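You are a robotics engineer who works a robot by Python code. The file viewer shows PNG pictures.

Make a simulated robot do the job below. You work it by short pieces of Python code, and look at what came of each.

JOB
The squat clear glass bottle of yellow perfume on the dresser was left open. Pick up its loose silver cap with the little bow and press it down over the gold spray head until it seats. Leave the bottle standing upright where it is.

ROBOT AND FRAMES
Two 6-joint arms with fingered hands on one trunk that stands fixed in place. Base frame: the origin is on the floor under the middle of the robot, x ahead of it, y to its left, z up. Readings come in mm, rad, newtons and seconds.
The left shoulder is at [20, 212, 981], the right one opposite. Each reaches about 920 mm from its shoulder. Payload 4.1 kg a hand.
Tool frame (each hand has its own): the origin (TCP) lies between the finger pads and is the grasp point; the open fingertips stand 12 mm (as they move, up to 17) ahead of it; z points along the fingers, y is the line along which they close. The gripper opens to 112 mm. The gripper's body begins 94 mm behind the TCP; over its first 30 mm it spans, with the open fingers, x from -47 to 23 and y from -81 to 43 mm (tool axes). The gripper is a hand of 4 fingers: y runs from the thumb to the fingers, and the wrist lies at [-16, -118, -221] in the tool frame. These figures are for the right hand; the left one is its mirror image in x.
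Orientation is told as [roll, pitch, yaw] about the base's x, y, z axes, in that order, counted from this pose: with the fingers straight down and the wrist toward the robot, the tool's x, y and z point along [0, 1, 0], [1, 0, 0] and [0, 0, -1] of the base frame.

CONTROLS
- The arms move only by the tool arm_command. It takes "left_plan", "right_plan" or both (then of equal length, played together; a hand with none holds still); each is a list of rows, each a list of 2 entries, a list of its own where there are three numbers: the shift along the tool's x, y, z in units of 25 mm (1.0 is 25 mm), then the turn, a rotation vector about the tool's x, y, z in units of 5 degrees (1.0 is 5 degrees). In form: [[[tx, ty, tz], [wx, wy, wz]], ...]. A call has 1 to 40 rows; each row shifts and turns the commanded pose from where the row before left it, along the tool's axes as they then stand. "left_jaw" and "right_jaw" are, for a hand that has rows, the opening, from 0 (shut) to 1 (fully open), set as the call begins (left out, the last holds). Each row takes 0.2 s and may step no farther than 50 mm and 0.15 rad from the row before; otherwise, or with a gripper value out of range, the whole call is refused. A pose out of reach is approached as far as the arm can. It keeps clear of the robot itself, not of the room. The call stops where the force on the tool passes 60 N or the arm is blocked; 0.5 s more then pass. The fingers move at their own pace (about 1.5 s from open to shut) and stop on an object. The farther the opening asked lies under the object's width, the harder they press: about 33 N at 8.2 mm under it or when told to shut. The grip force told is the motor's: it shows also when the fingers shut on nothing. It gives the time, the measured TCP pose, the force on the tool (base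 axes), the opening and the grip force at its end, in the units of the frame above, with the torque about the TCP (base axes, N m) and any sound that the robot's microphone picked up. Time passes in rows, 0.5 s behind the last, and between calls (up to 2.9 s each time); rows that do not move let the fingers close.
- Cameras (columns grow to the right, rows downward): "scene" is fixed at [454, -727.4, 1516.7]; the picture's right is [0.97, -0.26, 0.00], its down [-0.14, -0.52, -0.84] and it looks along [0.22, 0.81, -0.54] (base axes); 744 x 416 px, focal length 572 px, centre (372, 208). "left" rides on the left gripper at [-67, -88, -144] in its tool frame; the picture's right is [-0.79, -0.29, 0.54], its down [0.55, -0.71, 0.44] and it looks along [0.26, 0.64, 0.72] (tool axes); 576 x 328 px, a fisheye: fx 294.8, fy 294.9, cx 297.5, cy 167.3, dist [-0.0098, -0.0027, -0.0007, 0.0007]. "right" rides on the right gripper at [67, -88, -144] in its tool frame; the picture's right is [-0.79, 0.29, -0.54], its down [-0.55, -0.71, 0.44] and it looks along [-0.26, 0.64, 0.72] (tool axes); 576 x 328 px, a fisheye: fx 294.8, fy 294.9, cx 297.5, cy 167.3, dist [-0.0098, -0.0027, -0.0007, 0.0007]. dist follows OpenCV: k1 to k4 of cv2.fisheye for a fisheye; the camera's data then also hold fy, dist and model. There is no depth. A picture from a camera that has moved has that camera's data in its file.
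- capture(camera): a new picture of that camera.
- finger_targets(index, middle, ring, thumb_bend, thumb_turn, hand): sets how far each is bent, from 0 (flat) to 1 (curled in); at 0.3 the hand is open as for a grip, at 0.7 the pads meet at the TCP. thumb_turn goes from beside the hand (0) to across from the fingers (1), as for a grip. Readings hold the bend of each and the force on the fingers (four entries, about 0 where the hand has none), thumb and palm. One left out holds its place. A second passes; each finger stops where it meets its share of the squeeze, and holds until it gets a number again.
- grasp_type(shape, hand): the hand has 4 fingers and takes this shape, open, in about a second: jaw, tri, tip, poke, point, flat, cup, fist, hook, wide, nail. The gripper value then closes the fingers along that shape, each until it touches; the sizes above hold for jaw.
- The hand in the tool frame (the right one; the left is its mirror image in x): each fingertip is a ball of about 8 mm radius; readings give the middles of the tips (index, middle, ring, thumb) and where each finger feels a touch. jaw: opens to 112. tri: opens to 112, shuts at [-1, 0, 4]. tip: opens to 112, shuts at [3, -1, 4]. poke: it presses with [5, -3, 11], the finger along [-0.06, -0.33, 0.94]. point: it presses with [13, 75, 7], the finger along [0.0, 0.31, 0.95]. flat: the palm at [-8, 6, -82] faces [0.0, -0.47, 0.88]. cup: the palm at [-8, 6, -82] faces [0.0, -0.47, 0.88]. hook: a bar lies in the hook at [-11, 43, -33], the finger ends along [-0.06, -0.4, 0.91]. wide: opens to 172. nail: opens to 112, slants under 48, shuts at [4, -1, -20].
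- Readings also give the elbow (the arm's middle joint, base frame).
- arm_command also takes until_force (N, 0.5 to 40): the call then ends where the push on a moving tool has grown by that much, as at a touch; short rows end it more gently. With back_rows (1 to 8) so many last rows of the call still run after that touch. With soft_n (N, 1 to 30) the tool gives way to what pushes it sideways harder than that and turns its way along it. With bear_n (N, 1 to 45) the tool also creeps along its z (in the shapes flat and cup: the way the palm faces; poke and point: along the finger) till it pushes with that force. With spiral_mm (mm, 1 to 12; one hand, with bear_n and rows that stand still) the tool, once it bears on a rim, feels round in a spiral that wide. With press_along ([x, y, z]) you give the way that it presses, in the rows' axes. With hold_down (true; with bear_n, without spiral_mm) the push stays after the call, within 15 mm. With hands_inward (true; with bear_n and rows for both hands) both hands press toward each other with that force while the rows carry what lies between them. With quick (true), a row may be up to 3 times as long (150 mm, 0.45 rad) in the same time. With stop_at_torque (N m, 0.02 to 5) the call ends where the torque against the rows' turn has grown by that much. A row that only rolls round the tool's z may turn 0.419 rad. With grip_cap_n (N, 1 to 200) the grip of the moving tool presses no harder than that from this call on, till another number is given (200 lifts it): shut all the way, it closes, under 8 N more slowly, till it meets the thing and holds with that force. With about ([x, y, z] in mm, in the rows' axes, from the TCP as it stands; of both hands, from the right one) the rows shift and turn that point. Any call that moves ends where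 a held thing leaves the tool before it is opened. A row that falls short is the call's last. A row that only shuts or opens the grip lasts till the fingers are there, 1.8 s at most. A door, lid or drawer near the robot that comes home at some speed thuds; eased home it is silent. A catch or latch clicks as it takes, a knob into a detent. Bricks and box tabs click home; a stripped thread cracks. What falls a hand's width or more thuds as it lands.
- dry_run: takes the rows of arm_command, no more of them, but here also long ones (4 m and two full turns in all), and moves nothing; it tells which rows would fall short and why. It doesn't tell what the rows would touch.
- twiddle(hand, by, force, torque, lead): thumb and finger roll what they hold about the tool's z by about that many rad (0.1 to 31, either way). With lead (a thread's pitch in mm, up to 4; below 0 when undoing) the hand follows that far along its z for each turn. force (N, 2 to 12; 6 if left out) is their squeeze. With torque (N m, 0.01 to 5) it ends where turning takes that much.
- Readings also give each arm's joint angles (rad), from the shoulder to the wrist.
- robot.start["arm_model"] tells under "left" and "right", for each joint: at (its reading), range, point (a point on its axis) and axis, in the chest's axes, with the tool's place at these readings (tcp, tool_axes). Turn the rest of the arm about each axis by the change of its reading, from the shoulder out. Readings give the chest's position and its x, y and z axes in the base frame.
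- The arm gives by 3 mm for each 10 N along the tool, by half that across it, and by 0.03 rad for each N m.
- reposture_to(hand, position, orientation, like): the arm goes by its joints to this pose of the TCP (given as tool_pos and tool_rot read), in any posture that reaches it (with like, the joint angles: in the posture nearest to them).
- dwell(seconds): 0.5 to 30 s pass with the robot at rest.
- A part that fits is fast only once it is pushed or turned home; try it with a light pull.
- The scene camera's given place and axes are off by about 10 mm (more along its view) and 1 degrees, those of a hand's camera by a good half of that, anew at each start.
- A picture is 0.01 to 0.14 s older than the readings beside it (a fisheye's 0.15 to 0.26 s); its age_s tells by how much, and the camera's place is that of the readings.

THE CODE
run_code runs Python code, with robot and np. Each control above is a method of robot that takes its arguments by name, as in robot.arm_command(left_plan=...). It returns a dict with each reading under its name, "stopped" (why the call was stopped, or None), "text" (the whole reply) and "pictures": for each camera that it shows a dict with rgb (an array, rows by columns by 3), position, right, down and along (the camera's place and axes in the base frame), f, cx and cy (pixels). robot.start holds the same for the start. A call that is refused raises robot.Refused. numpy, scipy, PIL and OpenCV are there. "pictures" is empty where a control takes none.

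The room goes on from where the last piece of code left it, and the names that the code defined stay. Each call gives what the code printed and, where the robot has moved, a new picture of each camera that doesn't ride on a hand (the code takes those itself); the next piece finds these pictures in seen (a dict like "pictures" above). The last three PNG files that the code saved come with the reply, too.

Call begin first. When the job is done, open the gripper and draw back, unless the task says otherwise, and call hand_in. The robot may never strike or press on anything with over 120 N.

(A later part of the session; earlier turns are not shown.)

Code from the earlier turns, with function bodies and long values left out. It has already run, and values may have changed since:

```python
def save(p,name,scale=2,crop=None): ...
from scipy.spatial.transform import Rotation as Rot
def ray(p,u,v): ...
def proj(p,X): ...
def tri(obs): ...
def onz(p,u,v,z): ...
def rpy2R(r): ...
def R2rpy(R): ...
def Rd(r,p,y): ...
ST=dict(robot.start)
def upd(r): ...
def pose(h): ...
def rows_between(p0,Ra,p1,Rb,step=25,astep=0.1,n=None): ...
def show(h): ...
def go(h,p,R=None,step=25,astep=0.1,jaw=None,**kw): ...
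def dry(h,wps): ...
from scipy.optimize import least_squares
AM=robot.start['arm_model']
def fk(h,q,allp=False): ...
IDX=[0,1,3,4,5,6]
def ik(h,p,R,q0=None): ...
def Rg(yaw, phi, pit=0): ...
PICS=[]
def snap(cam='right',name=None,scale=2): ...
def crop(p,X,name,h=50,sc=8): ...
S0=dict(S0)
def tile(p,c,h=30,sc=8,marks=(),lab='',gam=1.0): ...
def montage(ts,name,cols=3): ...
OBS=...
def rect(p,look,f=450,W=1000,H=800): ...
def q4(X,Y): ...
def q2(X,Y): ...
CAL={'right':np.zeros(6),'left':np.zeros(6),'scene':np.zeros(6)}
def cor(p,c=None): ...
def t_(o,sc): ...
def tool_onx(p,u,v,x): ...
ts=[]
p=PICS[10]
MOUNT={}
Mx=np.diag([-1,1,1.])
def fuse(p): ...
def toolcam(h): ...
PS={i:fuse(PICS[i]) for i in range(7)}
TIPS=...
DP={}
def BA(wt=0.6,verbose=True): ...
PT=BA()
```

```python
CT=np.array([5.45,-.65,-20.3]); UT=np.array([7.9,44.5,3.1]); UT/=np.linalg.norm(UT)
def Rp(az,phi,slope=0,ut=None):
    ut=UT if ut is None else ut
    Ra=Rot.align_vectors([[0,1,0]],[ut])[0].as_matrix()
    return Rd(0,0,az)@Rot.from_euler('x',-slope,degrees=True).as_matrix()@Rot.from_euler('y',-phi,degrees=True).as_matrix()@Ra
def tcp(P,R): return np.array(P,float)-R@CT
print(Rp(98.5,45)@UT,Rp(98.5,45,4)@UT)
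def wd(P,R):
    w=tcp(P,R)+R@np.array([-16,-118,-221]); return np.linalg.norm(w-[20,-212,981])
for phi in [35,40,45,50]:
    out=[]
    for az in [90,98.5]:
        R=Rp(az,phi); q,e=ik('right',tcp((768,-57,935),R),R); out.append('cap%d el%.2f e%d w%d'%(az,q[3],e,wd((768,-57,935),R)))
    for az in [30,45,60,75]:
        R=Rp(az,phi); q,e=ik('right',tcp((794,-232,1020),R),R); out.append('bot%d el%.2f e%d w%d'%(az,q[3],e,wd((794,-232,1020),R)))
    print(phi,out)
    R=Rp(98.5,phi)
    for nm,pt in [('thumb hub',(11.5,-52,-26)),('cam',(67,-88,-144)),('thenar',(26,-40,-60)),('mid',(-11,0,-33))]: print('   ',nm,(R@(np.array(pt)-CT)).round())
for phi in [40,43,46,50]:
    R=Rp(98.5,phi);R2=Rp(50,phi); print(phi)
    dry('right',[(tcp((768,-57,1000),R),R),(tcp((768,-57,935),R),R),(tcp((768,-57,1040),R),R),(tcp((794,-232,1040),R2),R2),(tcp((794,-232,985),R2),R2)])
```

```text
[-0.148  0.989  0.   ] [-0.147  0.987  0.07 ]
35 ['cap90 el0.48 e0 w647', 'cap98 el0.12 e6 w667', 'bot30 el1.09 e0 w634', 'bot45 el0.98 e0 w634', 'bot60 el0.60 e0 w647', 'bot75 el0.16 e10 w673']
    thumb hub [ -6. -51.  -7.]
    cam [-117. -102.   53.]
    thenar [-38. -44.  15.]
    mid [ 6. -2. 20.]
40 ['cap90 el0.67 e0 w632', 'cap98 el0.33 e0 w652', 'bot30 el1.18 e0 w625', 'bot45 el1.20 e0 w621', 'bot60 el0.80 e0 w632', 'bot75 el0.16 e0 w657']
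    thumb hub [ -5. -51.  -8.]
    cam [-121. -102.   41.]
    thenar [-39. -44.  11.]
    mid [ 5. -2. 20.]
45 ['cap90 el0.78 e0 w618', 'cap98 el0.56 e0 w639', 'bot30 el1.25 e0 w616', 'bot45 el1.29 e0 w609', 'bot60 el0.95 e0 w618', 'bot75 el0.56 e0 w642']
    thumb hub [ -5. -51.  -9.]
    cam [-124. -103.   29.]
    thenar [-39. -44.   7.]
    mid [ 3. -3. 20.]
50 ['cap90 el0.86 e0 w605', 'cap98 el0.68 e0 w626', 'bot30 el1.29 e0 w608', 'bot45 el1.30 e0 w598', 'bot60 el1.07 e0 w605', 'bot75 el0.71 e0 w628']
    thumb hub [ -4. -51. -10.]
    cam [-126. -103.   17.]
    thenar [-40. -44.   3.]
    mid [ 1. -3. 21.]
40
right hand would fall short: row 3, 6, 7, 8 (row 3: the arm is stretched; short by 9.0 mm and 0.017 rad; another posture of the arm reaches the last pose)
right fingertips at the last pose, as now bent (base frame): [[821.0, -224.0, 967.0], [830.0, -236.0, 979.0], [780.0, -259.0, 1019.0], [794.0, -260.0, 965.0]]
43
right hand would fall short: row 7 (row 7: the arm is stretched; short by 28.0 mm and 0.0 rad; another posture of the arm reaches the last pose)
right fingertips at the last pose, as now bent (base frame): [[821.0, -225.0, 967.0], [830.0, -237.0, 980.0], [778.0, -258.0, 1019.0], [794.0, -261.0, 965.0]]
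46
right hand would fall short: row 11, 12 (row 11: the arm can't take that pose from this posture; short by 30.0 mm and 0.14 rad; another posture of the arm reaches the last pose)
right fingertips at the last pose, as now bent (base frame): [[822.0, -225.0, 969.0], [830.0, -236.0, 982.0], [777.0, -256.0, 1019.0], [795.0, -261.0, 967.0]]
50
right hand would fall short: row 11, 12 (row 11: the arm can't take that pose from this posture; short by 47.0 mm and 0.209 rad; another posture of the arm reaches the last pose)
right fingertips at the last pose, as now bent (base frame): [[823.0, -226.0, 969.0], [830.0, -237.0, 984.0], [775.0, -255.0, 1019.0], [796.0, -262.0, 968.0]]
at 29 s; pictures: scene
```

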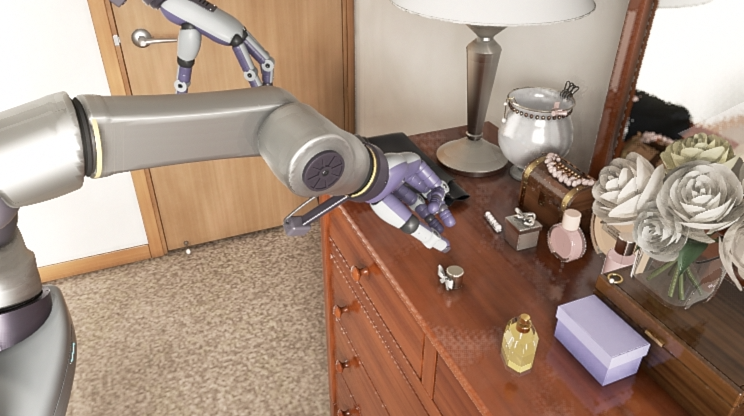

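```python
print(ST['right_joint angles'])
phi=44
for azb in [40,55,62,68]:
    R=Rp(96,phi);R2=Rp(azb,phi); print('azb',azb)
    W=[(tcp((768,-57,990),R),R),(tcp((768,-57,935),R),R),(tcp((762,-57,985),R),R),(tcp((770,-150,1030),Rp((96+azb)/2,phi)),Rp((96+azb)/2,phi)),(tcp((794,-232,1030),R2),R2),(tcp((794,-232,985),R2),R2)]
    dry('right',W)
    p0,Ra=pose('right'); q=np.array(ST['right_joint angles'])
    for p1,Rb in W:
        for s in np.linspace(0,1,8)[1:]:
            Rs=Ra@Rot.from_rotvec(s*Rot.from_matrix(Ra.T@Rb).as_rotvec()).as_matrix()
            q,e=ik('right',p0+(p1-p0)*s,Rs,q)
        print('  ',q,round(e,1)); p0,Ra=p1,Rb
```

```text
[-0.307, 0.557, 0.0, 1.3, -0.168, 0.445, -1.234]
azb 40
right hand would fall short: row 8, 9, 10 (row 8: the arm can't take that pose from this posture; short by 20.0 mm and 0.105 rad; another posture of the arm reaches the last pose)
right fingertips at the last pose, as now bent (base frame): [[822.0, -230.0, 968.0], [829.0, -243.0, 981.0], [774.0, -254.0, 1019.0], [790.0, -261.0, 966.0]]
   [-0.177  1.102  0.     0.481  0.537  0.9   -1.936] 0.0
   [-0.142  1.121  0.     0.608  0.63   0.798 -2.081] 0.0
   [-0.175  1.064  0.     0.579  0.564  0.851 -1.979] 0.0
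   [-0.2    0.819  0.     1.029  0.084  0.327 -1.362] 0.0
   [-0.085  0.816  0.     1.261 -1.743  0.287  0.622] 0.0
   [-0.021  0.852  0.     1.31  -2.127  0.266  0.986] 0.0
azb 55
right hand would fall short: row 10 (row 10: the arm can't take that pose from this posture; short by 15.0 mm and 0.017 rad; no clear posture reaches the last pose from here; it does with the tool turned by [0.122, -0.14, 0.175] rad about the base axes)
right fingertips at the last pose, as now bent (base frame): [[821.0, -223.0, 968.0], [830.0, -233.0, 981.0], [780.0, -258.0, 1019.0], [797.0, -260.0, 966.0]]
   [-0.177  1.102  0.     0.481  0.537  0.9   -1.936] 0.0
   [-0.142  1.121  0.     0.608  0.63   0.798 -2.081] 0.0
   [-0.175  1.064  0.     0.579  0.564  0.851 -1.979] 0.0
   [-0.155  0.858  0.     0.867  0.337  0.527 -1.669] 0.0
   [-0.121  0.831  0.     1.059 -0.426  0.228 -0.804] 0.0
   [-0.077  0.853  0.     1.196 -0.68   0.075 -0.563] 2.8
azb 62
every row is in reach
right fingertips at the last pose, as now bent (base frame): [[819.0, -220.0, 968.0], [830.0, -229.0, 981.0], [783.0, -260.0, 1019.0], [800.0, -260.0, 966.0]]
   [-0.177  1.102  0.     0.481  0.537  0.9   -1.936] 0.0
   [-0.142  1.121  0.     0.608  0.63   0.798 -2.081] 0.0
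   [-0.175  1.064  0.     0.579  0.564  0.851 -1.979] 0.0
   [-0.136  0.882  0.     0.791  0.4    0.622 -1.752] 0.0
   [-0.094  0.87   0.     0.848  0.073  0.421 -1.358] 0.0
   [-0.067  0.892  0.     0.932  0.169  0.32  -1.467] 0.0
azb 68
every row is in reach
right fingertips at the last pose, as now bent (base frame): [[818.0, -217.0, 968.0], [829.0, -225.0, 981.0], [786.0, -261.0, 1019.0], [803.0, -259.0, 966.0]]
   [-0.177  1.102  0.     0.481  0.537  0.9   -1.936] 0.0
   [-0.142  1.121  0.     0.608  0.63   0.798 -2.081] 0.0
   [-0.175  1.064  0.     0.579  0.564  0.851 -1.979] 0.0
   [-0.12   0.908  0.     0.719  0.439  0.707 -1.805] 0.0
   [-0.061  0.911  0.     0.699  0.257  0.586 -1.578] 0.0
   [-0.032  0.924  0.     0.799  0.359  0.486 -1.699] 0.0
at 29 s; pictures: scene
```

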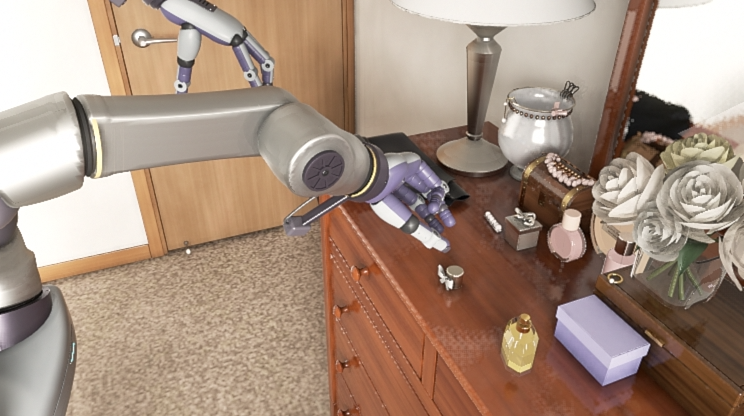

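```python
def hand_pts(h,p,R,shape='fist'):
    P=[(0,0,-25,28),(-25,20,-40,30),(0,25,-45,28),(0,-35,-40,25),(-10,0,-80,45),(-10,-40,-110,45),(-15,-80,-170,48),(-16,-118,-221,60),(67,-88,-144,25),(40,-105,-185,25),(0,50,-40,18)]
    if shape=='open': P+=[(0,0,0,15),(0,40,-10,20),(0,-50,-20,20)]
    P=np.array(P,float)
    if h=='left': P[:,0]*=-1
    return p+P[:,:3]@R.T,P[:,3]
def arm_pts(h,p,R,q,shape='fist'):
    a,r=hand_pts(h,p,R,shape); _,_,pts=fk(h,q,True)
    ex=[pts[3]+(pts[5]-pts[3])*s for s in np.linspace(0,1,6)]
    return np.vstack([a,ex]),np.r_[r,[55]*6]
def clear(A,B):
    return (np.linalg.norm(A[0][:,None]-B[0][None],axis=2)-A[1][:,None]-B[1][None]).min()
def camat(h,p,R):
    m,A=MOUNT[h]; c=dict(PICS[1 if h=='right' else 0]); c['position']=p+R@m; c['right'],c['down'],c['along']=(R@A).T; return cor(c)
from scipy.optimize import minimize
def find_left(X,rposes,azw,elw=-12,dist=200,seed=0,zmin=1005):
    RB=[]
    for p,R in rposes:
        q,e=ik('right',p,R,[-0.1,1.0,0,.7,.4,.6,-1.8]); RB.append(arm_pts('right',p,R,q,'open'))
    RB=(np.vstack([a for a,b in RB]),np.concatenate([b for a,b in RB]))
    q0=np.array(ST['left_joint angles']); rg=np.array(AM['left']['range'])
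    def cost(x,rep=False):
        q=q0.copy(); q[IDX]=x; p,R=fk('left',q); c=camat('left',p,R); d=X-c['position']; D=np.linalg.norm(d)
        u,v=proj(c,X); az=np.degrees(np.arctan2(d[1],d[0])); el=np.degrees(np.arcsin(d[2]/D))
        A=arm_pts('left',p,R,q); cl=clear(A,RB)
        room=min(max(a[2]-r-zmin,600-a[0]-r) for a,r in zip(*A)); xm=(A[0][:,0]+A[1]).max()
        h=lambda z:max(z,0)**2
        J=h((D-dist)/25)+((az-azw)/8)**2+((el-elw)/8)**2+h((350-u)/5)+h((u-500)/5)+h((50-v)/5)+h((v-270)/5)+h((45-cl)/3)+h(-room/3)+h((xm-830)/5)+h((.5-q[3])*20)+h((.35-q[5])*20)+.5*np.sum((q-q0)**2)
        if rep: print('J%.1f D%d az%d el%d uv(%d,%d) clear%d room%d xmax%d'%(J,D,az,el,u,v,cl,room,xm),q,p,np.degrees(R2rpy(R)),c['position']); return p,R,q
        return J
    rng=np.random.default_rng(seed); res=[]
    for k in range(4):
        s=minimize(cost,np.array([0,-.5,1.,0,.8,.8])*0+q0[IDX]+rng.normal(0,.4,6),method='L-BFGS-B',bounds=[(a+.15,b-.15) for a,b in rg[IDX]],options=dict(maxiter=80)); res.append((s.fun,s.x))
    res.sort(key=lambda a:a[0])
    return [cost(x,True) for f,x in res]
RG=Rp(96,44)
LP=find_left(np.array([768,-57,935.]),[(tcp((768,-57,935),RG),RG),(tcp((768,-57,1000),RG),RG)],-72)
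```

```text
J12.7 D235 az-65 el-23 uv(500,51) clear44 room0 xmax830 [-0.1    1.077  0.     0.494  1.256  0.766 -2.598] [ 825.814   40.69  1086.415] [ 72.262 -26.187 -98.907] [ 680.308  139.896 1029.176]
J13.4 D234 az-61 el-23 uv(500,62) clear44 room0 xmax830 [-0.109  1.022  0.     0.623  1.282  0.644 -2.552] [ 825.622   49.205 1074.483] [ 65.6   -29.547 -90.818] [ 666.666  132.644 1029.083]
J13.6 D236 az-61 el-23 uv(500,69) clear47 room0 xmax832 [-0.103  1.033  0.     0.598  1.251  0.653 -2.463] [ 826.712   53.035 1069.621] [ 62.444 -31.538 -89.227] [ 665.732  135.016 1028.943]
J16.3 D254 az-55 el-21 uv(444,50) clear48 room0 xmax832 [-0.15   0.93   0.     0.835  0.914  0.379 -2.028] [ 812.867   92.    1019.838] [ 44.526 -27.135 -68.265] [ 633.79   138.215 1029.106]
at 29 s; pictures: none, as the robot has not moved
```

```python
Sc=cor(S0)
print('lamp base',onz(Sc,472,160,922),'cloth',onz(Sc,465,195,922),onz(Sc,360,190,922),onz(Sc,405,135,922))
print('lamp neck',tri([(Sc,481,143),(cor(PS[3]),*q2(695,63)),(cor(PS[6]),*q2(663,80))]))
lb=onz(Sc,472,160,922)
o,d=ray(Sc,394,3); t=((lb-o)[:2]@d[:2])/(d[:2]@d[:2]); print('shade edge',o+t*d, np.linalg.norm((o+t*d-lb)[:2]))
upd(robot.grasp_type(shape='fist',hand='left'))
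pL,RL,qL=LP[1]
W=[(np.array([640,90,1150.]),RL),(np.array([780,70,1110.]),RL),(pL,RL)]
dry('left',W)
p0,Ra=pose('left'); q=np.array(ST['left_joint angles'])
for p1,Rb in W:
    for s in np.linspace(0,1,6)[1:]:
        Rs=Ra@Rot.from_rotvec(s*Rot.from_matrix(Ra.T@Rb).as_rotvec()).as_matrix()
        q,e=ik('left',p0+(p1-p0)*s,Rs,q); print('  ',q,round(e,1))
    p0,Ra=p1,Rb
```

```text
lamp base [956.837 328.267 922.   ] cloth [885.152 188.819 922.   ] [684.893 254.366 922.   ] [848.45  486.643 922.   ]
lamp neck (array([950.664, 315.299, 977.309]), [15.7, 2.7, 13.1])
shade edge [ 780.348  378.711 1255.211] 183.55572230920836
left hand would fall short: row 4, 5, 6, 7, 8, 9, 10, 11, 12 (row 4: the arm can't take that pose from this posture; short by 13.0 mm and 0.105 rad; another posture of the arm reaches the last pose)
left fingertips at the last pose, as now bent (base frame): [[784.0, 74.0, 1077.0], [789.0, 85.0, 1088.0], [789.0, 96.0, 1102.0], [795.0, 24.0, 1077.0]]
   [-0.638  0.072  0.     1.814 -0.783  0.723  0.499] 0.0
   [-0.503  0.063  0.     2.003 -1.196  0.323  0.636] 0.0
   [-0.427  0.131  0.     1.891 -0.167  0.009 -0.656] 17.7
   [-0.342  0.217  0.     2.006 -0.523 -0.369 -0.579] 0.0
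   [-0.175  0.36   0.     1.974 -0.916 -0.72  -0.54 ] 0.0
   [-0.163  0.437  0.     1.881 -0.944 -0.717 -0.513] 0.0
   [-0.152  0.515  0.     1.78  -0.979 -0.711 -0.478] 0.0
   [-0.141  0.595  0.     1.67  -1.02  -0.701 -0.432] 0.0
   [-0.131  0.679  0.     1.548 -1.073 -0.689 -0.373] 0.0
   [-0.12   0.767  0.     1.41  -1.138 -0.675 -0.296] 0.0
   [-0.119  0.803  0.     1.366 -1.147 -0.672 -0.286] 0.0
   [-0.119  0.84   0.     1.32  -1.158 -0.669 -0.272] 0.0
   [-0.118  0.878  0.     1.271 -1.172 -0.665 -0.255] 0.0
   [-0.117  0.918  0.     1.218 -1.189 -0.66  -0.233] 0.0
   [-0.116  0.959  0.     1.16  -1.21  -0.655 -0.207] 0.0
at 30 s; pictures: scene
```

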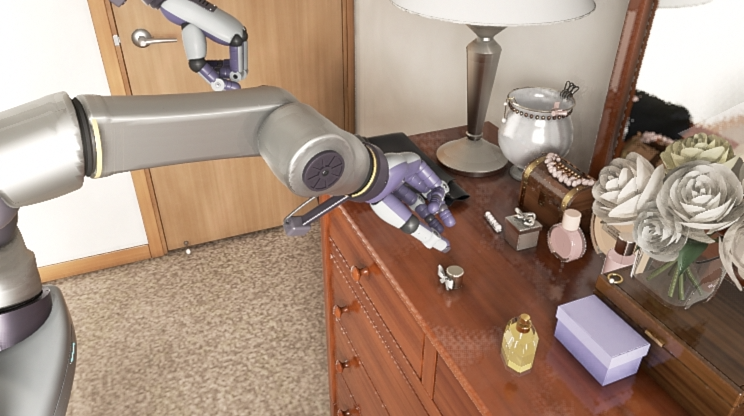

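```python
def cur_pts(h,shape='open'):
    p,R=pose(h); return arm_pts(h,p,R,np.array(ST[h+'_joint angles']),shape)
P1=np.array([620,120,1160.]); q1,e=ik('left',P1,RL,[-0.175,0.36,0,1.974,-0.916,-0.72,-0.54]); print(q1,e)
q0=np.array(ST['left_joint angles']); mn=1e9
for s in np.linspace(0,1,8):
    q=q0+(q1-q0)*s; p,R=fk('left',q); A=arm_pts('left',p,R,q); c=clear(A,cur_pts('right')); mn=min(mn,c); print(p,round(c),(A[0][:,2]-A[1]).min().round())
if mn>40:
    r=upd(robot.reposture_to(hand='left',position=P1.tolist(),orientation=R2rpy(RL).tolist(),like=q1.tolist())); show('left'); print(ST['left_joint angles'])
    dry('left',[(np.array([770,80,1110.]),RL),(pL,RL)])
    snap('left','left.png')
```

```text
[-0.111  0.283  0.     2.029 -1.008 -0.745 -0.474] 4.674882656437048e-13
[ 445.683  128.423 1194.355] 242 1191.0
[ 496.166  127.89  1184.762] 216 1181.0
[ 539.715  127.911 1176.882] 197 1172.0
[ 575.069  127.285 1170.331] 182 1164.0
[ 601.244  125.519 1164.976] 172 1156.0
[ 617.568  122.898 1161.039] 166 1146.0
[ 623.755  120.48  1159.106] 165 1119.0
[ 620.  120. 1160.] 170 1090.0
left pos [619.9, 120.1, 1158.6] rot [ 65.8 -29.4 -90.9] F [0.3, -0.2, 0.1] M [-0.01, 0.01, 0.0] w 0.0 g 0.1 ff [0.0, 0.0, 0.0, 0.1, 0.0, 0.1] stop None
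[-0.11, 0.283, 0.0, 2.033, -1.005, -0.747, -0.482]
every row is in reach
left fingertips at the last pose, as now bent (base frame): [[780.0, 75.0, 1079.0], [785.0, 86.0, 1090.0], [786.0, 97.0, 1104.0], [795.0, 26.0, 1074.0]]
pic 13 left [ 462.9  196.6 1114.7] [ 0.756 -0.599  0.263]
at 33 s; pictures: scene, left.png
```

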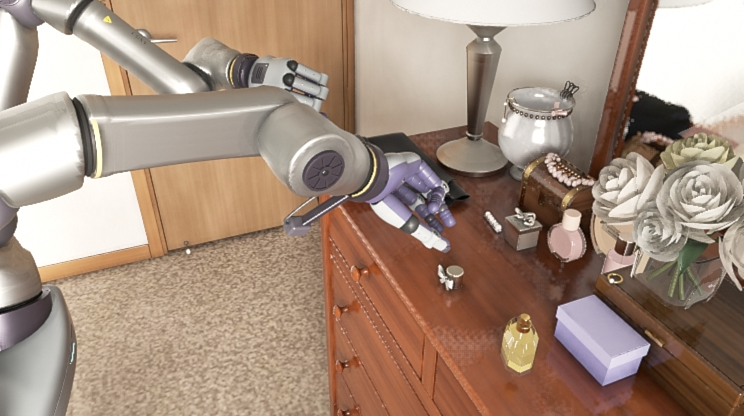

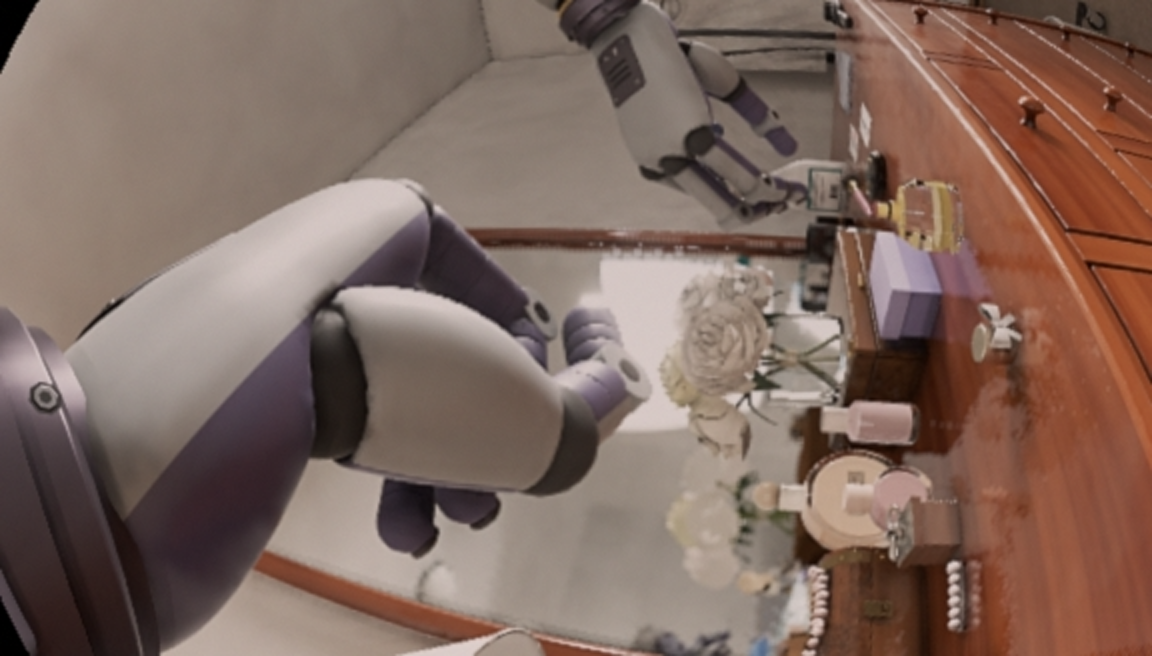

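```python
def settle(t=1.0): upd(robot.dwell(seconds=t))
go('left',(770,80,1110),RL); settle(); snap('left')
go('left',pL+[0,10,0],RL)
upd(robot.grasp_type(shape='nail',hand='right'))
upd(robot.arm_command(right_plan=[[[0,0,0],[0,0,0]]]*4,right_jaw=46/112))
go('right',tcp((760,-75,1010),RG),RG)
go('right',tcp((768,-57,990),RG),RG,step=10); settle()
show('right'); print(ST['right_fingertips'],ST['right_joint angles'],clear(cur_pts('left','fist'),cur_pts('right')))
snap('left','left.png'); snap('right','right.png')
```

```text
left pos [770.0, 79.4, 1111.3] rot [ 65.1 -29.9 -90.6] F [-0.2, 0.2, 0.9] M [-0.02, -0.01, 0.0] w 0.0 g 0.1 ff [0.0, 0.1, 0.1, 0.0, 0.1, 0.0] stop None
pic 14 left [ 612.4  157.5 1067.1] [ 0.756 -0.6    0.261]
left pos [824.6, 59.5, 1075.4] rot [ 65.5 -29.4 -90.6] F [-0.1, 0.4, -0.5] M [0.01, -0.04, -0.03] w 0.0 g 0.0 ff [0.1, 0.0, 0.1, 0.0, 0.1, 0.0] stop None
right pos [777.2, -73.1, 995.9] rot [-43.5  -9.8  90.9] F [-0.2, -0.8, -0.6] M [0.01, -0.01, 0.03] w 45.4 g 0.1 ff [0.1, 0.0, 0.0, 0.0, 0.1, 0.0] stop None
right pos [787.3, -54.2, 979.1] rot [-43.5  -9.7  91.3] F [-0.7, -0.6, -0.2] M [0.0, -0.02, -0.04] w 45.4 g 0.0 ff [0.0, 0.1, 0.0, 0.1, 0.0, 0.0] stop None
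right pos [787.1, -53.7, 979.4] rot [-43.5  -9.7  91.3] F [0.2, 0.1, 1.3] M [-0.02, 0.01, 0.0] w 45.4 g 0.2 ff [0.0, 0.0, 0.1, 0.0, 0.0, 0.0] stop None
[[8.5, 28.5, -19.1], [-11.4, -15.9, -35.3], [-26.8, -21.3, -46.4], [0.4, -31.1, -17.2]] [-0.18, 1.108, 0.0, 0.468, 0.531, 0.904, -1.925] 59.052583711293906
pic 15 left [ 667.8  136.5 1031.7] [ 0.756 -0.601  0.259]
pic 16 right [ 641.9 -152.6 1021.9] [ 0.668  0.707 -0.232]
at 44 s; pictures: scene, left.png, right.png
```

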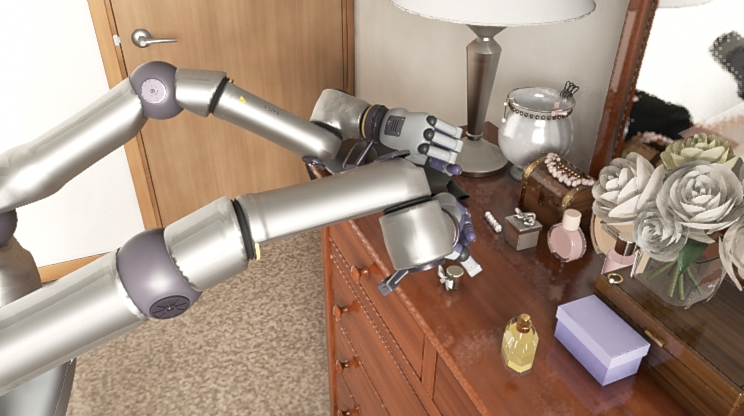

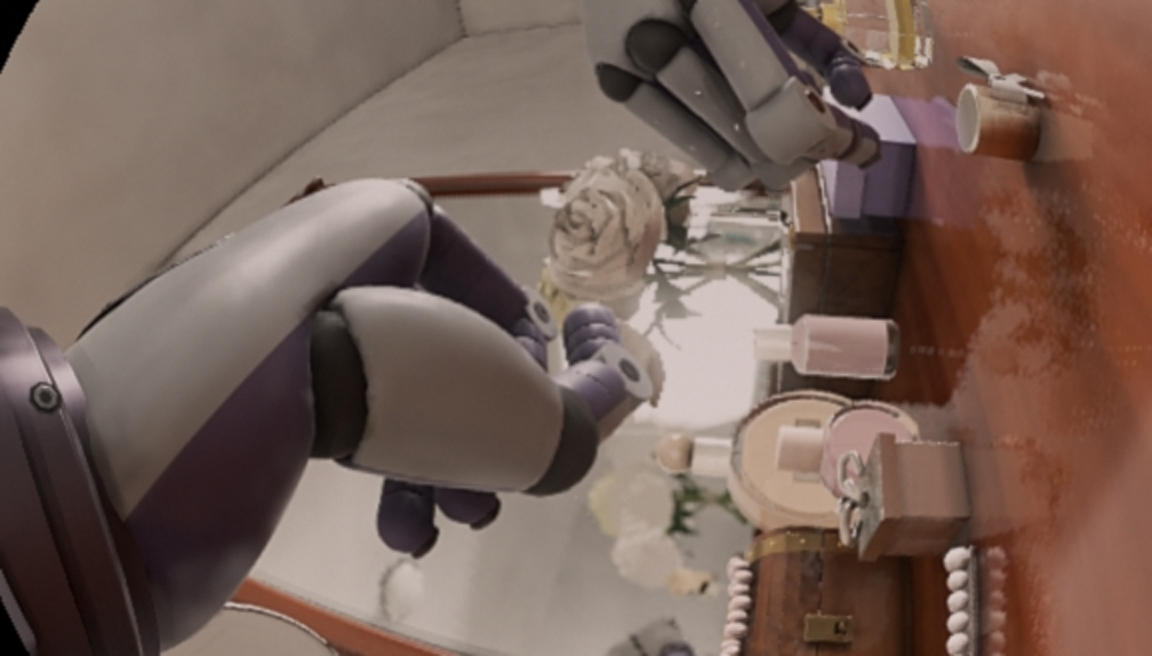

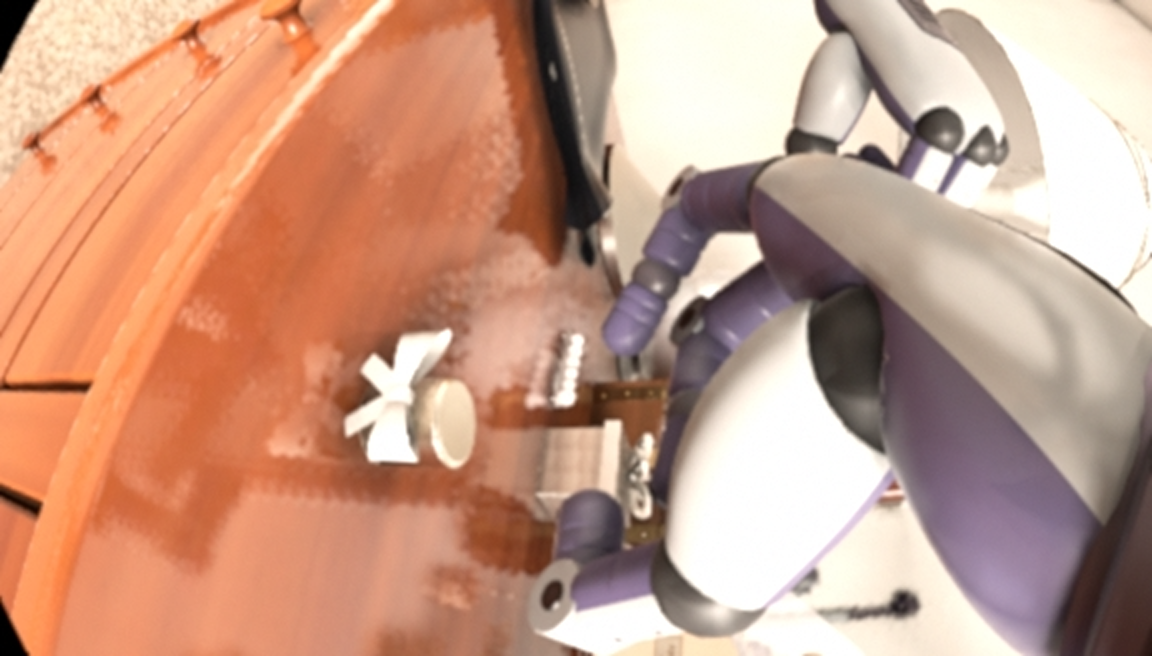

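```python
for i in [13,14,15,16]: PS[i]=fuse(PICS[i])
def showpts(ids,keys,name,h=20,sc=6,cols=5,gam=1):
    ts=[]
    for i in ids:
        c=cor(PS[i],CAL[PS[i]['cam']]+DP.get(i,0))
        for k in keys:
            m=proj(c,PT[k])
            if 0<m[0]<576 and 0<m[1]<328:
                ts.append(tile(PS[i],m,h,sc,marks=[m],lab='%s %s'%(i,k),gam=gam if PS[i]['cam']=='right' else .8))
    montage(ts,name,cols)
showpts([13,14],['cap','spray','B1','B5','B6','B4','B2','gem','sb'],'a.png',cols=6)
showpts([15,16],['cap','B1','B5','B6','gem','sb'],'b.png',h=28,sc=6,cols=4,gam=1.5)
```

```text
at 44 s; pictures: a.png, b.png
```

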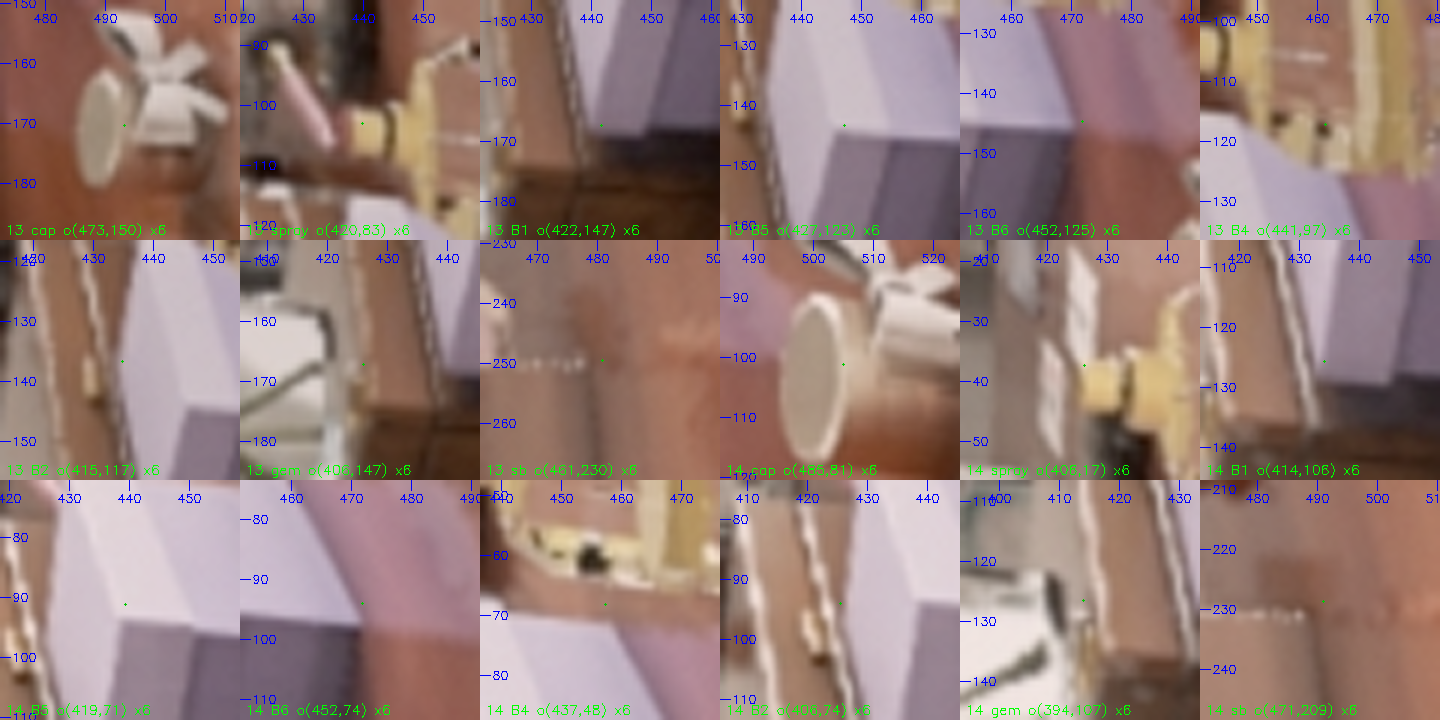

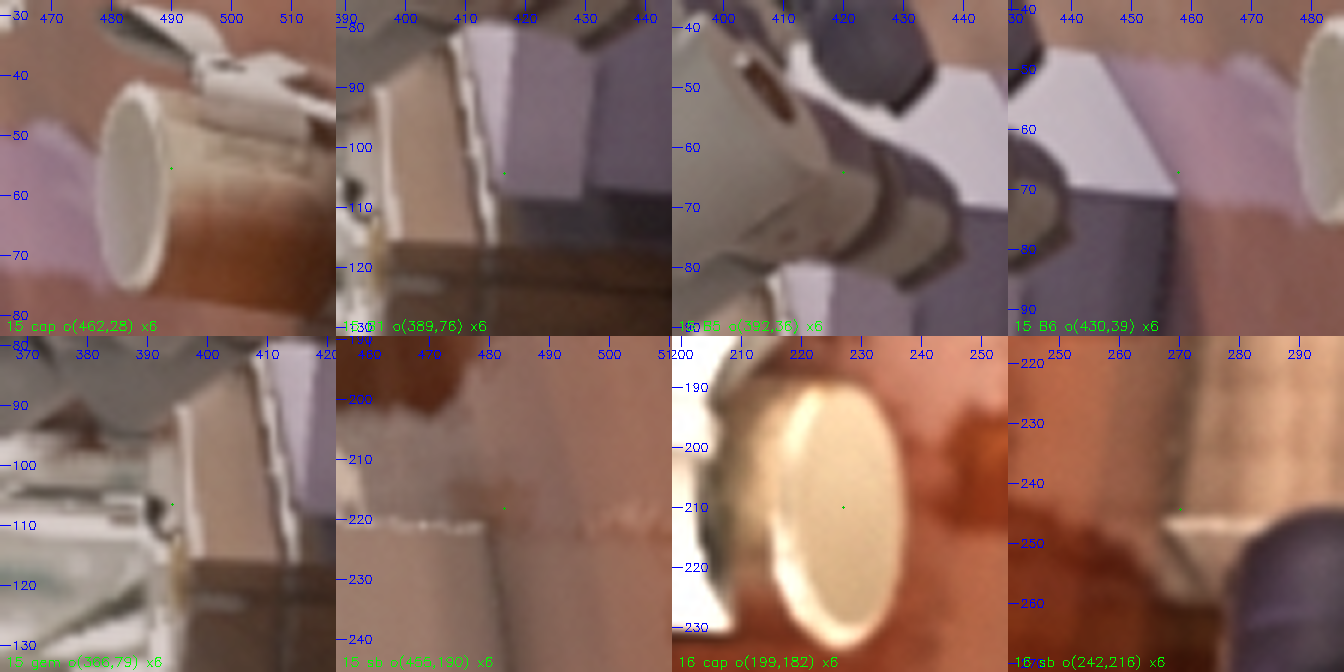

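```python
new={13:{'cap':(489,170.8),'spray':(437.2,104.3),'B1':(439.3,169),'B5':(445.7,144.3),'B6':(470,146),'sb':(478,250.3)},
14:{'cap':(499.8,103.3),'spray':(425.5,40.8),'B1':(432.5,128.7),'B5':(438.5,93.7),'B6':(471.3,97.5),'sb':(488,231)},
15:{'cap':(483.4,58.5),'B1':(415.5,108),'B6':(457.7,71),'sb':(479,221)},16:{'cap':(226.5,211),'sb':(267,246.5)}}
for i,o in new.items():
    for k,uv in o.items(): OBS[k][i]=uv
PT=BA()
def circ(c,r,n=40,ax=(0,0,1.)):
    ax=np.array(ax,float); ax/=np.linalg.norm(ax); a=np.cross(ax,[0,1,0.]); a/=np.linalg.norm(a); b=np.cross(ax,a)
    return [np.array(c)+r*(np.cos(t)*a+np.sin(t)*b) for t in np.linspace(0,2*np.pi,n,endpoint=False)]
def CC(i): return cor(PS[i],CAL[PS[i]['cam']]+DP.get(i,0))
ts=[]
for i in [15,16,14,'S']:
    c=CC(i); ms=[proj(c,X) for X in circ(PT['cap']-[0,0,.5],13.5)+circ(PT['cap']-[0,0,26],13.5)]
    ts.append(tile(PS[i],proj(c,PT['cap']-[0,0,12]),36,8,marks=ms,lab=str(i),gam=1.3 if i==16 else .8))
montage(ts,'a.png',2)
```

```text
cap [768.3 -57.5 941.9] {2: [0.2, 0.2], 3: [0.4, 0.3], 4: [0.1, 0.2], 6: [1.5, -0.2], 1: [-0.8, 0.6], 'S': [-0.3, -0.3], 0: [0.0, 0.6], 13: [-0.1, -0.1], 14: [0.2, 0.1], 15: [0.4, 0.0], 16: [-0.3, 0.2]}
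spray [ 795.8 -231.9  995. ] {4: [-0.2, 0.1], 5: [0.3, -0.2], 6: [0.1, -0.1], 'S': [0.1, 0.6], 0: [-0.4, -0.6], 13: [0.6, 0.1], 14: [-0.3, -0.3]}
B1 [ 928.2 -189.   972. ] {4: [1.1, -0.1], 5: [-0.1, -0.1], 6: [-0.3, -0.2], 'S': [0.2, -0.2], 1: [-0.3, -0.1], 13: [0.4, -0.3], 14: [0.4, -0.1], 15: [-0.1, -0.2]}
B2 [ 944.3 -294.1  972.9] {4: [0.3, -0.7], 5: [-0.7, 0.1], 6: [-0.2, 0.4], 1: [0.5, -0.1], 'S': [-0.3, -0.4]}
B3 [ 882.3 -304.1  974. ] {5: [0.4, 0.1], 6: [-0.3, -0.2]}
B4 [ 885.3 -301.4  918.2] {4: [1.8, -0.8], 5: [-0.3, 0.2], 6: [-0.6, -0.3], 1: [1.0, -0.4], 'S': [-0.5, -0.0]}
B5 [ 867.  -199.6  971.7] {4: [-1.1, 0.9], 5: [0.3, -0.4], 'S': [0.9, -0.3], 0: [0.5, 0.3], 13: [-0.5, 0.2], 14: [-0.2, 0.2]}
B6 [ 869.4 -202.4  917.1] {4: [-0.2, -0.5], 'S': [0.1, 0.3], 0: [0.6, 0.1], 13: [0.2, 0.1], 14: [-0.3, -0.1], 15: [-0.6, -0.0]}
gem [ 941.6 -199.1 1003.1] {4: [-0.1, 0.0], 5: [-0.1, -0.1], 6: [0.2, 0.1], 1: [-0.0, 0.0]}
label [1030.6  -68.5  982.4] {4: [-0.2, -0.1], 5: [0.0, 0.4], 6: [0.2, -0.1]}
sb [908.5   0.1 916.6] {4: [-0.8, 0.6], 5: [0.3, 0.3], 6: [-1.5, 0.7], 'S': [-0.1, 0.4], 2: [1.6, 0.1], 3: [-0.2, -1.0], 13: [-0.0, 0.1], 14: [-0.1, 0.1], 15: [-0.1, -0.0], 16: [0.9, -0.5]}
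d1 [712.7 -92.3 741. ] {2: [-0.6, -0.4], 3: [-0.6, 0.0], 5: [0.2, 0.0], 6: [-0.0, 0.4], 1: [-0.1, -0.3], 0: [-0.3, -1.2]}
d2 [ 720.4 -135.1  738.4] {2: [-1.7, 0.3], 3: [-0.3, 0.6], 5: [0.3, -0.2], 6: [1.0, 0.4], 1: [0.2, 0.0], 0: [-0.3, 0.8]}
tip [-1.2 -0.8] tip [-0.8 -1. ] tip [0.3 1.4] tip [1.2 0.6] tip [-0.6 -0.9] tip [ 1.  -1.3] tip [-0.7  0.9] tip [-0.3 -0.1] {'right': array([ 1.654,  0.344, -1.324, -0.971,  0.349,  0.556]), 'left': array([  3.026,   2.736, -11.035,   0.039,  -0.168,   0.37 ]), 'scene': array([10.612, -1.785,  9.473,  0.093, -0.843, -1.24 ])}
{0: array([-0.025,  0.155,  0.118, -0.069, -0.024,  0.039]), 1: array([ 0.113, -0.058, -0.146,  0.104,  0.104, -0.013]), 2: array([ 0.063,  0.095, -0.735, -0.088, -0.086,  0.152]), 3: array([-0.061,  0.485, -0.796,  0.002, -0.322, -0.146]), 4: array([-0.397,  0.053,  0.275,  0.187,  0.014, -0.376]), 5: array([ 0.784, -0.358,  0.708, -0.098,  0.168,  0.287]), 6: array([-0.567,  0.23 ,  0.499, -0.629, -0.038,  0.118]), 13: array([ 0.291,  0.091, -0.123, -0.023,  0.169,  0.047]), 14: array([-0.13 , -0.099, -0.097,  0.042, -0.04 , -0.05 ]), 15: array([-0.064, -0.087, -0.045,  0.05 , -0.087, -0.022]), 16: array([ 0.216, -0.208,  0.032,  0.099,  0.121, -0.039])}
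at 44 s; pictures: a.png
```

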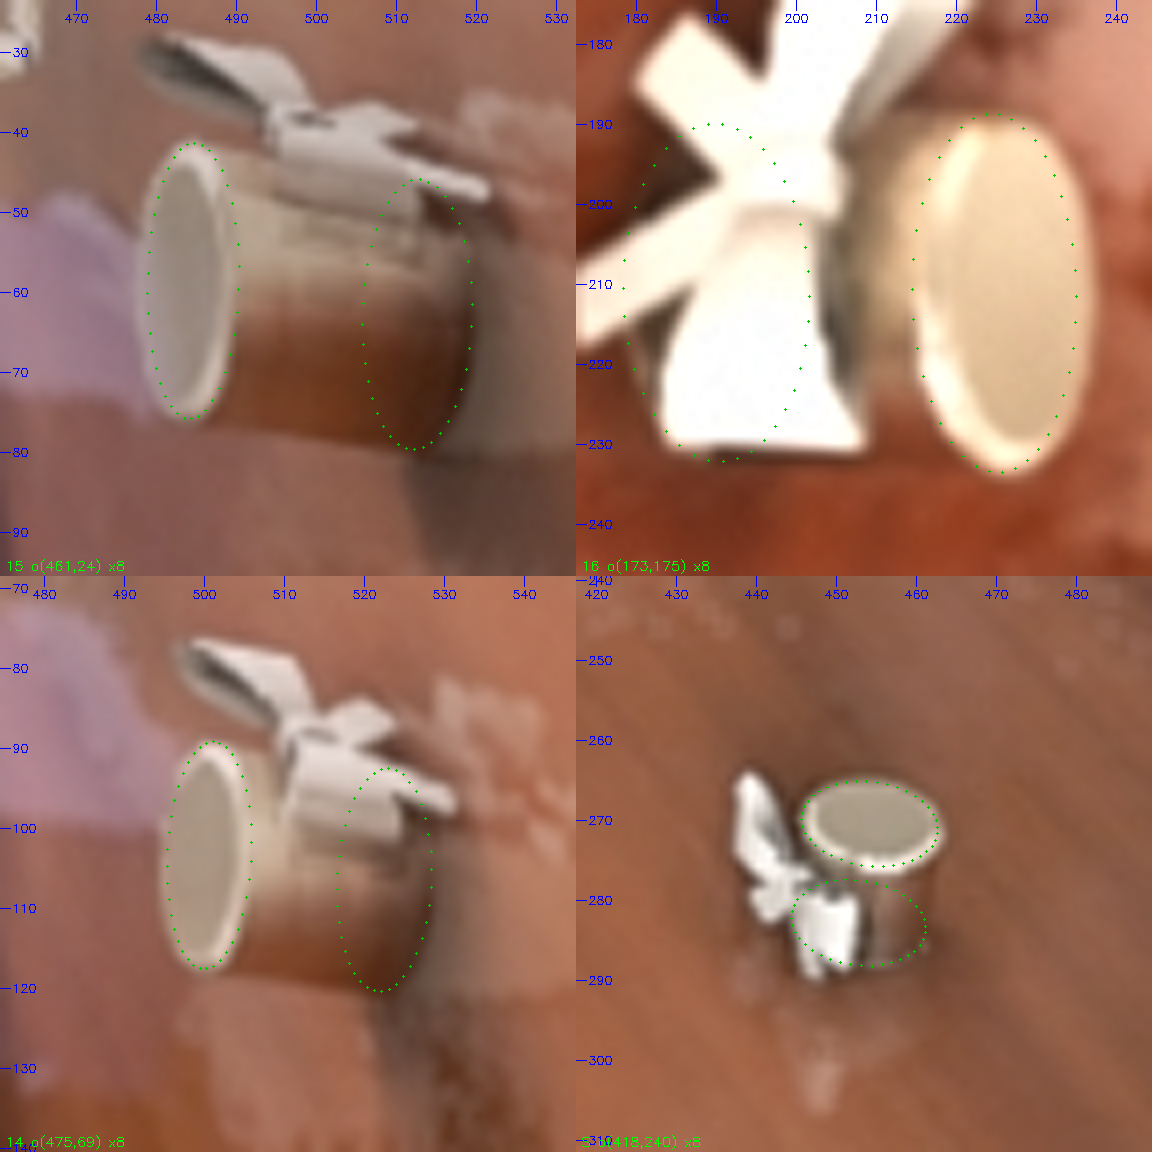

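```python
def pinch():
    p,R=pose('right'); t=np.array(ST['right_fingertips']); a,b=p+R@t[0],p+R@t[3]; return (a+b)/2,a,b
def rel(h,d,step=5,rot=None,about=None,**kw):
    p,R=pose(h); n=max(1,int(np.ceil(np.linalg.norm(d)/step)))
    if rot is not None:
        n=max(n,int(np.ceil(np.linalg.norm(rot)/3)))
        Rb=Rot.from_rotvec(np.radians(rot)).as_matrix()@R
    else: Rb=R
    rows=rows_between(p,R,p+np.array(d,float),Rb,n=n)
    if about is not None: kw['about']=[float(a) for a in about]
    r=upd(robot.arm_command(**{h+'_plan':rows},**kw)); show(h); return r
print(pinch(),tcp((768.3,-57.5,990),RG))
def look(X,name='a.png',h=70,sc=4,marks=[],cams=('left','right')):
    ts=[];out=[]
    for cam in cams:
        p=snap(cam); i=len(PICS)-1; PS[i]=fuse(p); c=cor(PS[i]); out.append(i)
        ts.append(tile(p,proj(c,X),h,sc,marks=[proj(c,m) for m in marks],lab=str(i),gam=.75 if cam=='left' else 1.3))
    montage(ts,name,len(ts)); return out
go('right',tcp((768.3,-57.5,958),RG),RG,step=6,until_force=4); settle()
c,a,b=pinch(); print(c,a,b)
look((768,-57,945),marks=[a,b,PT['cap']])
```

```text
(array([771.454, -57.055, 989.14 ]), array([767.173, -27.421, 992.114]), array([775.735, -86.689, 986.166])) [786.178 -54.538 979.332]
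right pos [785.9, -54.9, 949.5] rot [-43.7  -9.9  91.8] F [-1.1, 0.5, 0.4] M [-0.01, -0.02, -0.02] w 45.4 g 0.2 ff [0.0, 0.1, 0.0, 0.0, 0.0, 0.1] stop None
[770.245 -58.206 959.472] [765.706 -28.615 962.491] [774.784 -87.797 956.453]
pic 17 left [ 667.8  136.5 1031.7] [ 0.756 -0.601  0.259]
pic 18 right [ 642.9 -156.1  990.7] [ 0.661  0.715 -0.229]
at 47 s; pictures: scene, a.png
```

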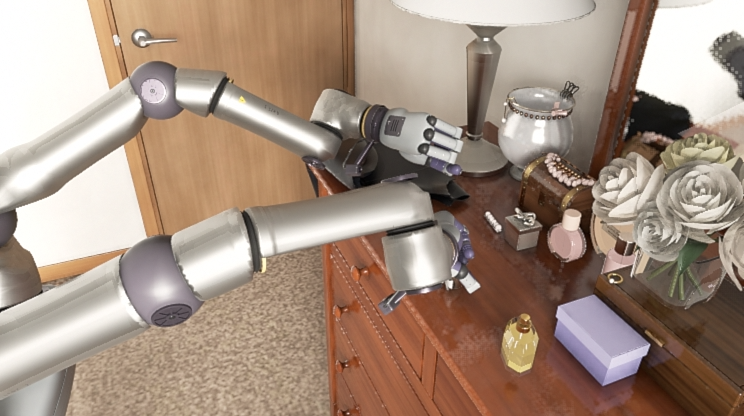

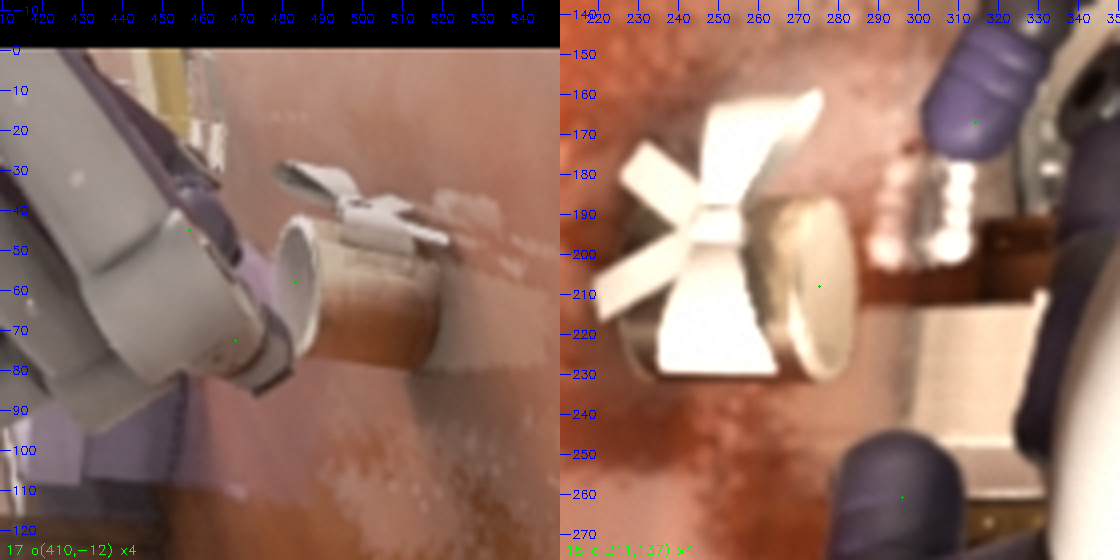

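```python
Z=[[0,0,0],[0,0,0]]
upd(robot.arm_command(right_plan=[Z]*5,right_jaw=26/112)); settle()
c,a,b=pinch(); print(ST['right_gripper_width'],ST['right_fingertips'],c,a,b,np.degrees(np.arctan2(*(a-b)[1::-1])))
look((768,-57,950),h=60,sc=6,marks=[a,b,PT['cap']])
```

```text
25.6 [[7.8, 20.1, -18.4], [-11.4, -15.9, -35.3], [-27.2, -20.8, -44.3], [0.6, -20.4, -20.6]] [769.463 -57.294 960.801] [766.962 -36.851 961.032] [771.964 -77.737 960.569] 96.97564459769504
pic 19 left [ 667.8  136.5 1031.7] [ 0.756 -0.601  0.259]
pic 20 right [ 642.9 -156.   990.7] [ 0.661  0.715 -0.229]
at 50 s; pictures: scene, a.png
```

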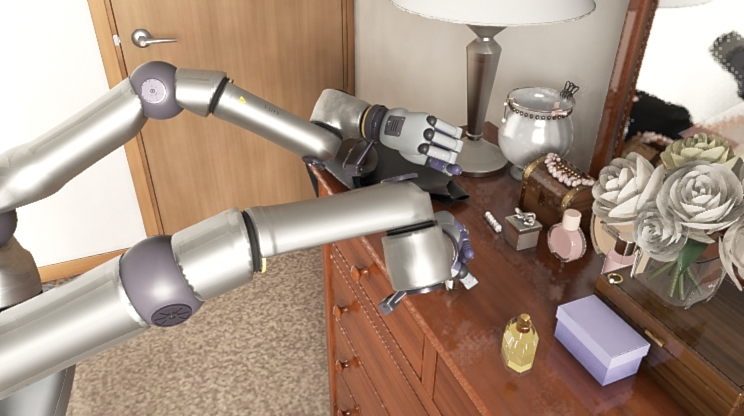

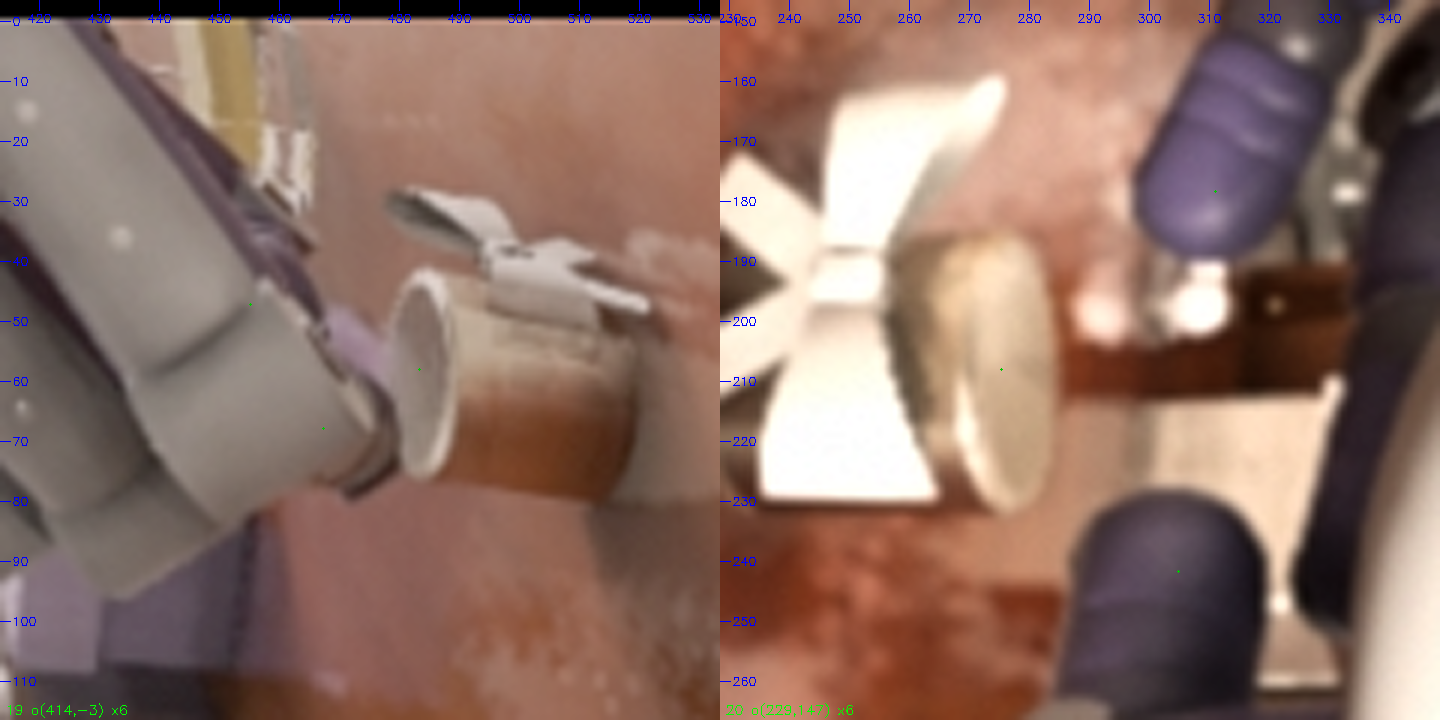

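```python
upd(robot.arm_command(right_plan=[Z]*4,right_jaw=44/112))
rel('right',(-1.0,0,-26),step=4,until_force=3); settle()
c,a,b=pinch(); print(ST['right_gripper_width'],ST['right_fingertips'],c,a,b)
look((768,-57,935),h=75,sc=5,marks=[a,b,PT['cap']])
```

```text
right pos [785.5, -53.7, 923.4] rot [-43.7  -9.9  91.8] F [0.8, 0.3, 0.4] M [0.0, 0.02, 0.01] w 43.8 g 0.0 ff [0.0, 0.0, 0.0, 0.0, 0.0, 0.0] stop None
43.8 [[8.6, 28.2, -19.4], [-11.4, -15.9, -35.3], [-27.2, -20.8, -44.3], [0.0, -28.8, -18.2]] [769.476 -56.63  934.208] [765.037 -28.244 936.586] [773.915 -85.016 931.831]
pic 21 left [ 667.8  136.5 1031.7] [ 0.756 -0.601  0.259]
pic 22 right [ 641.6 -154.2  964. ] [ 0.662  0.714 -0.229]
at 54 s; pictures: scene, a.png
```

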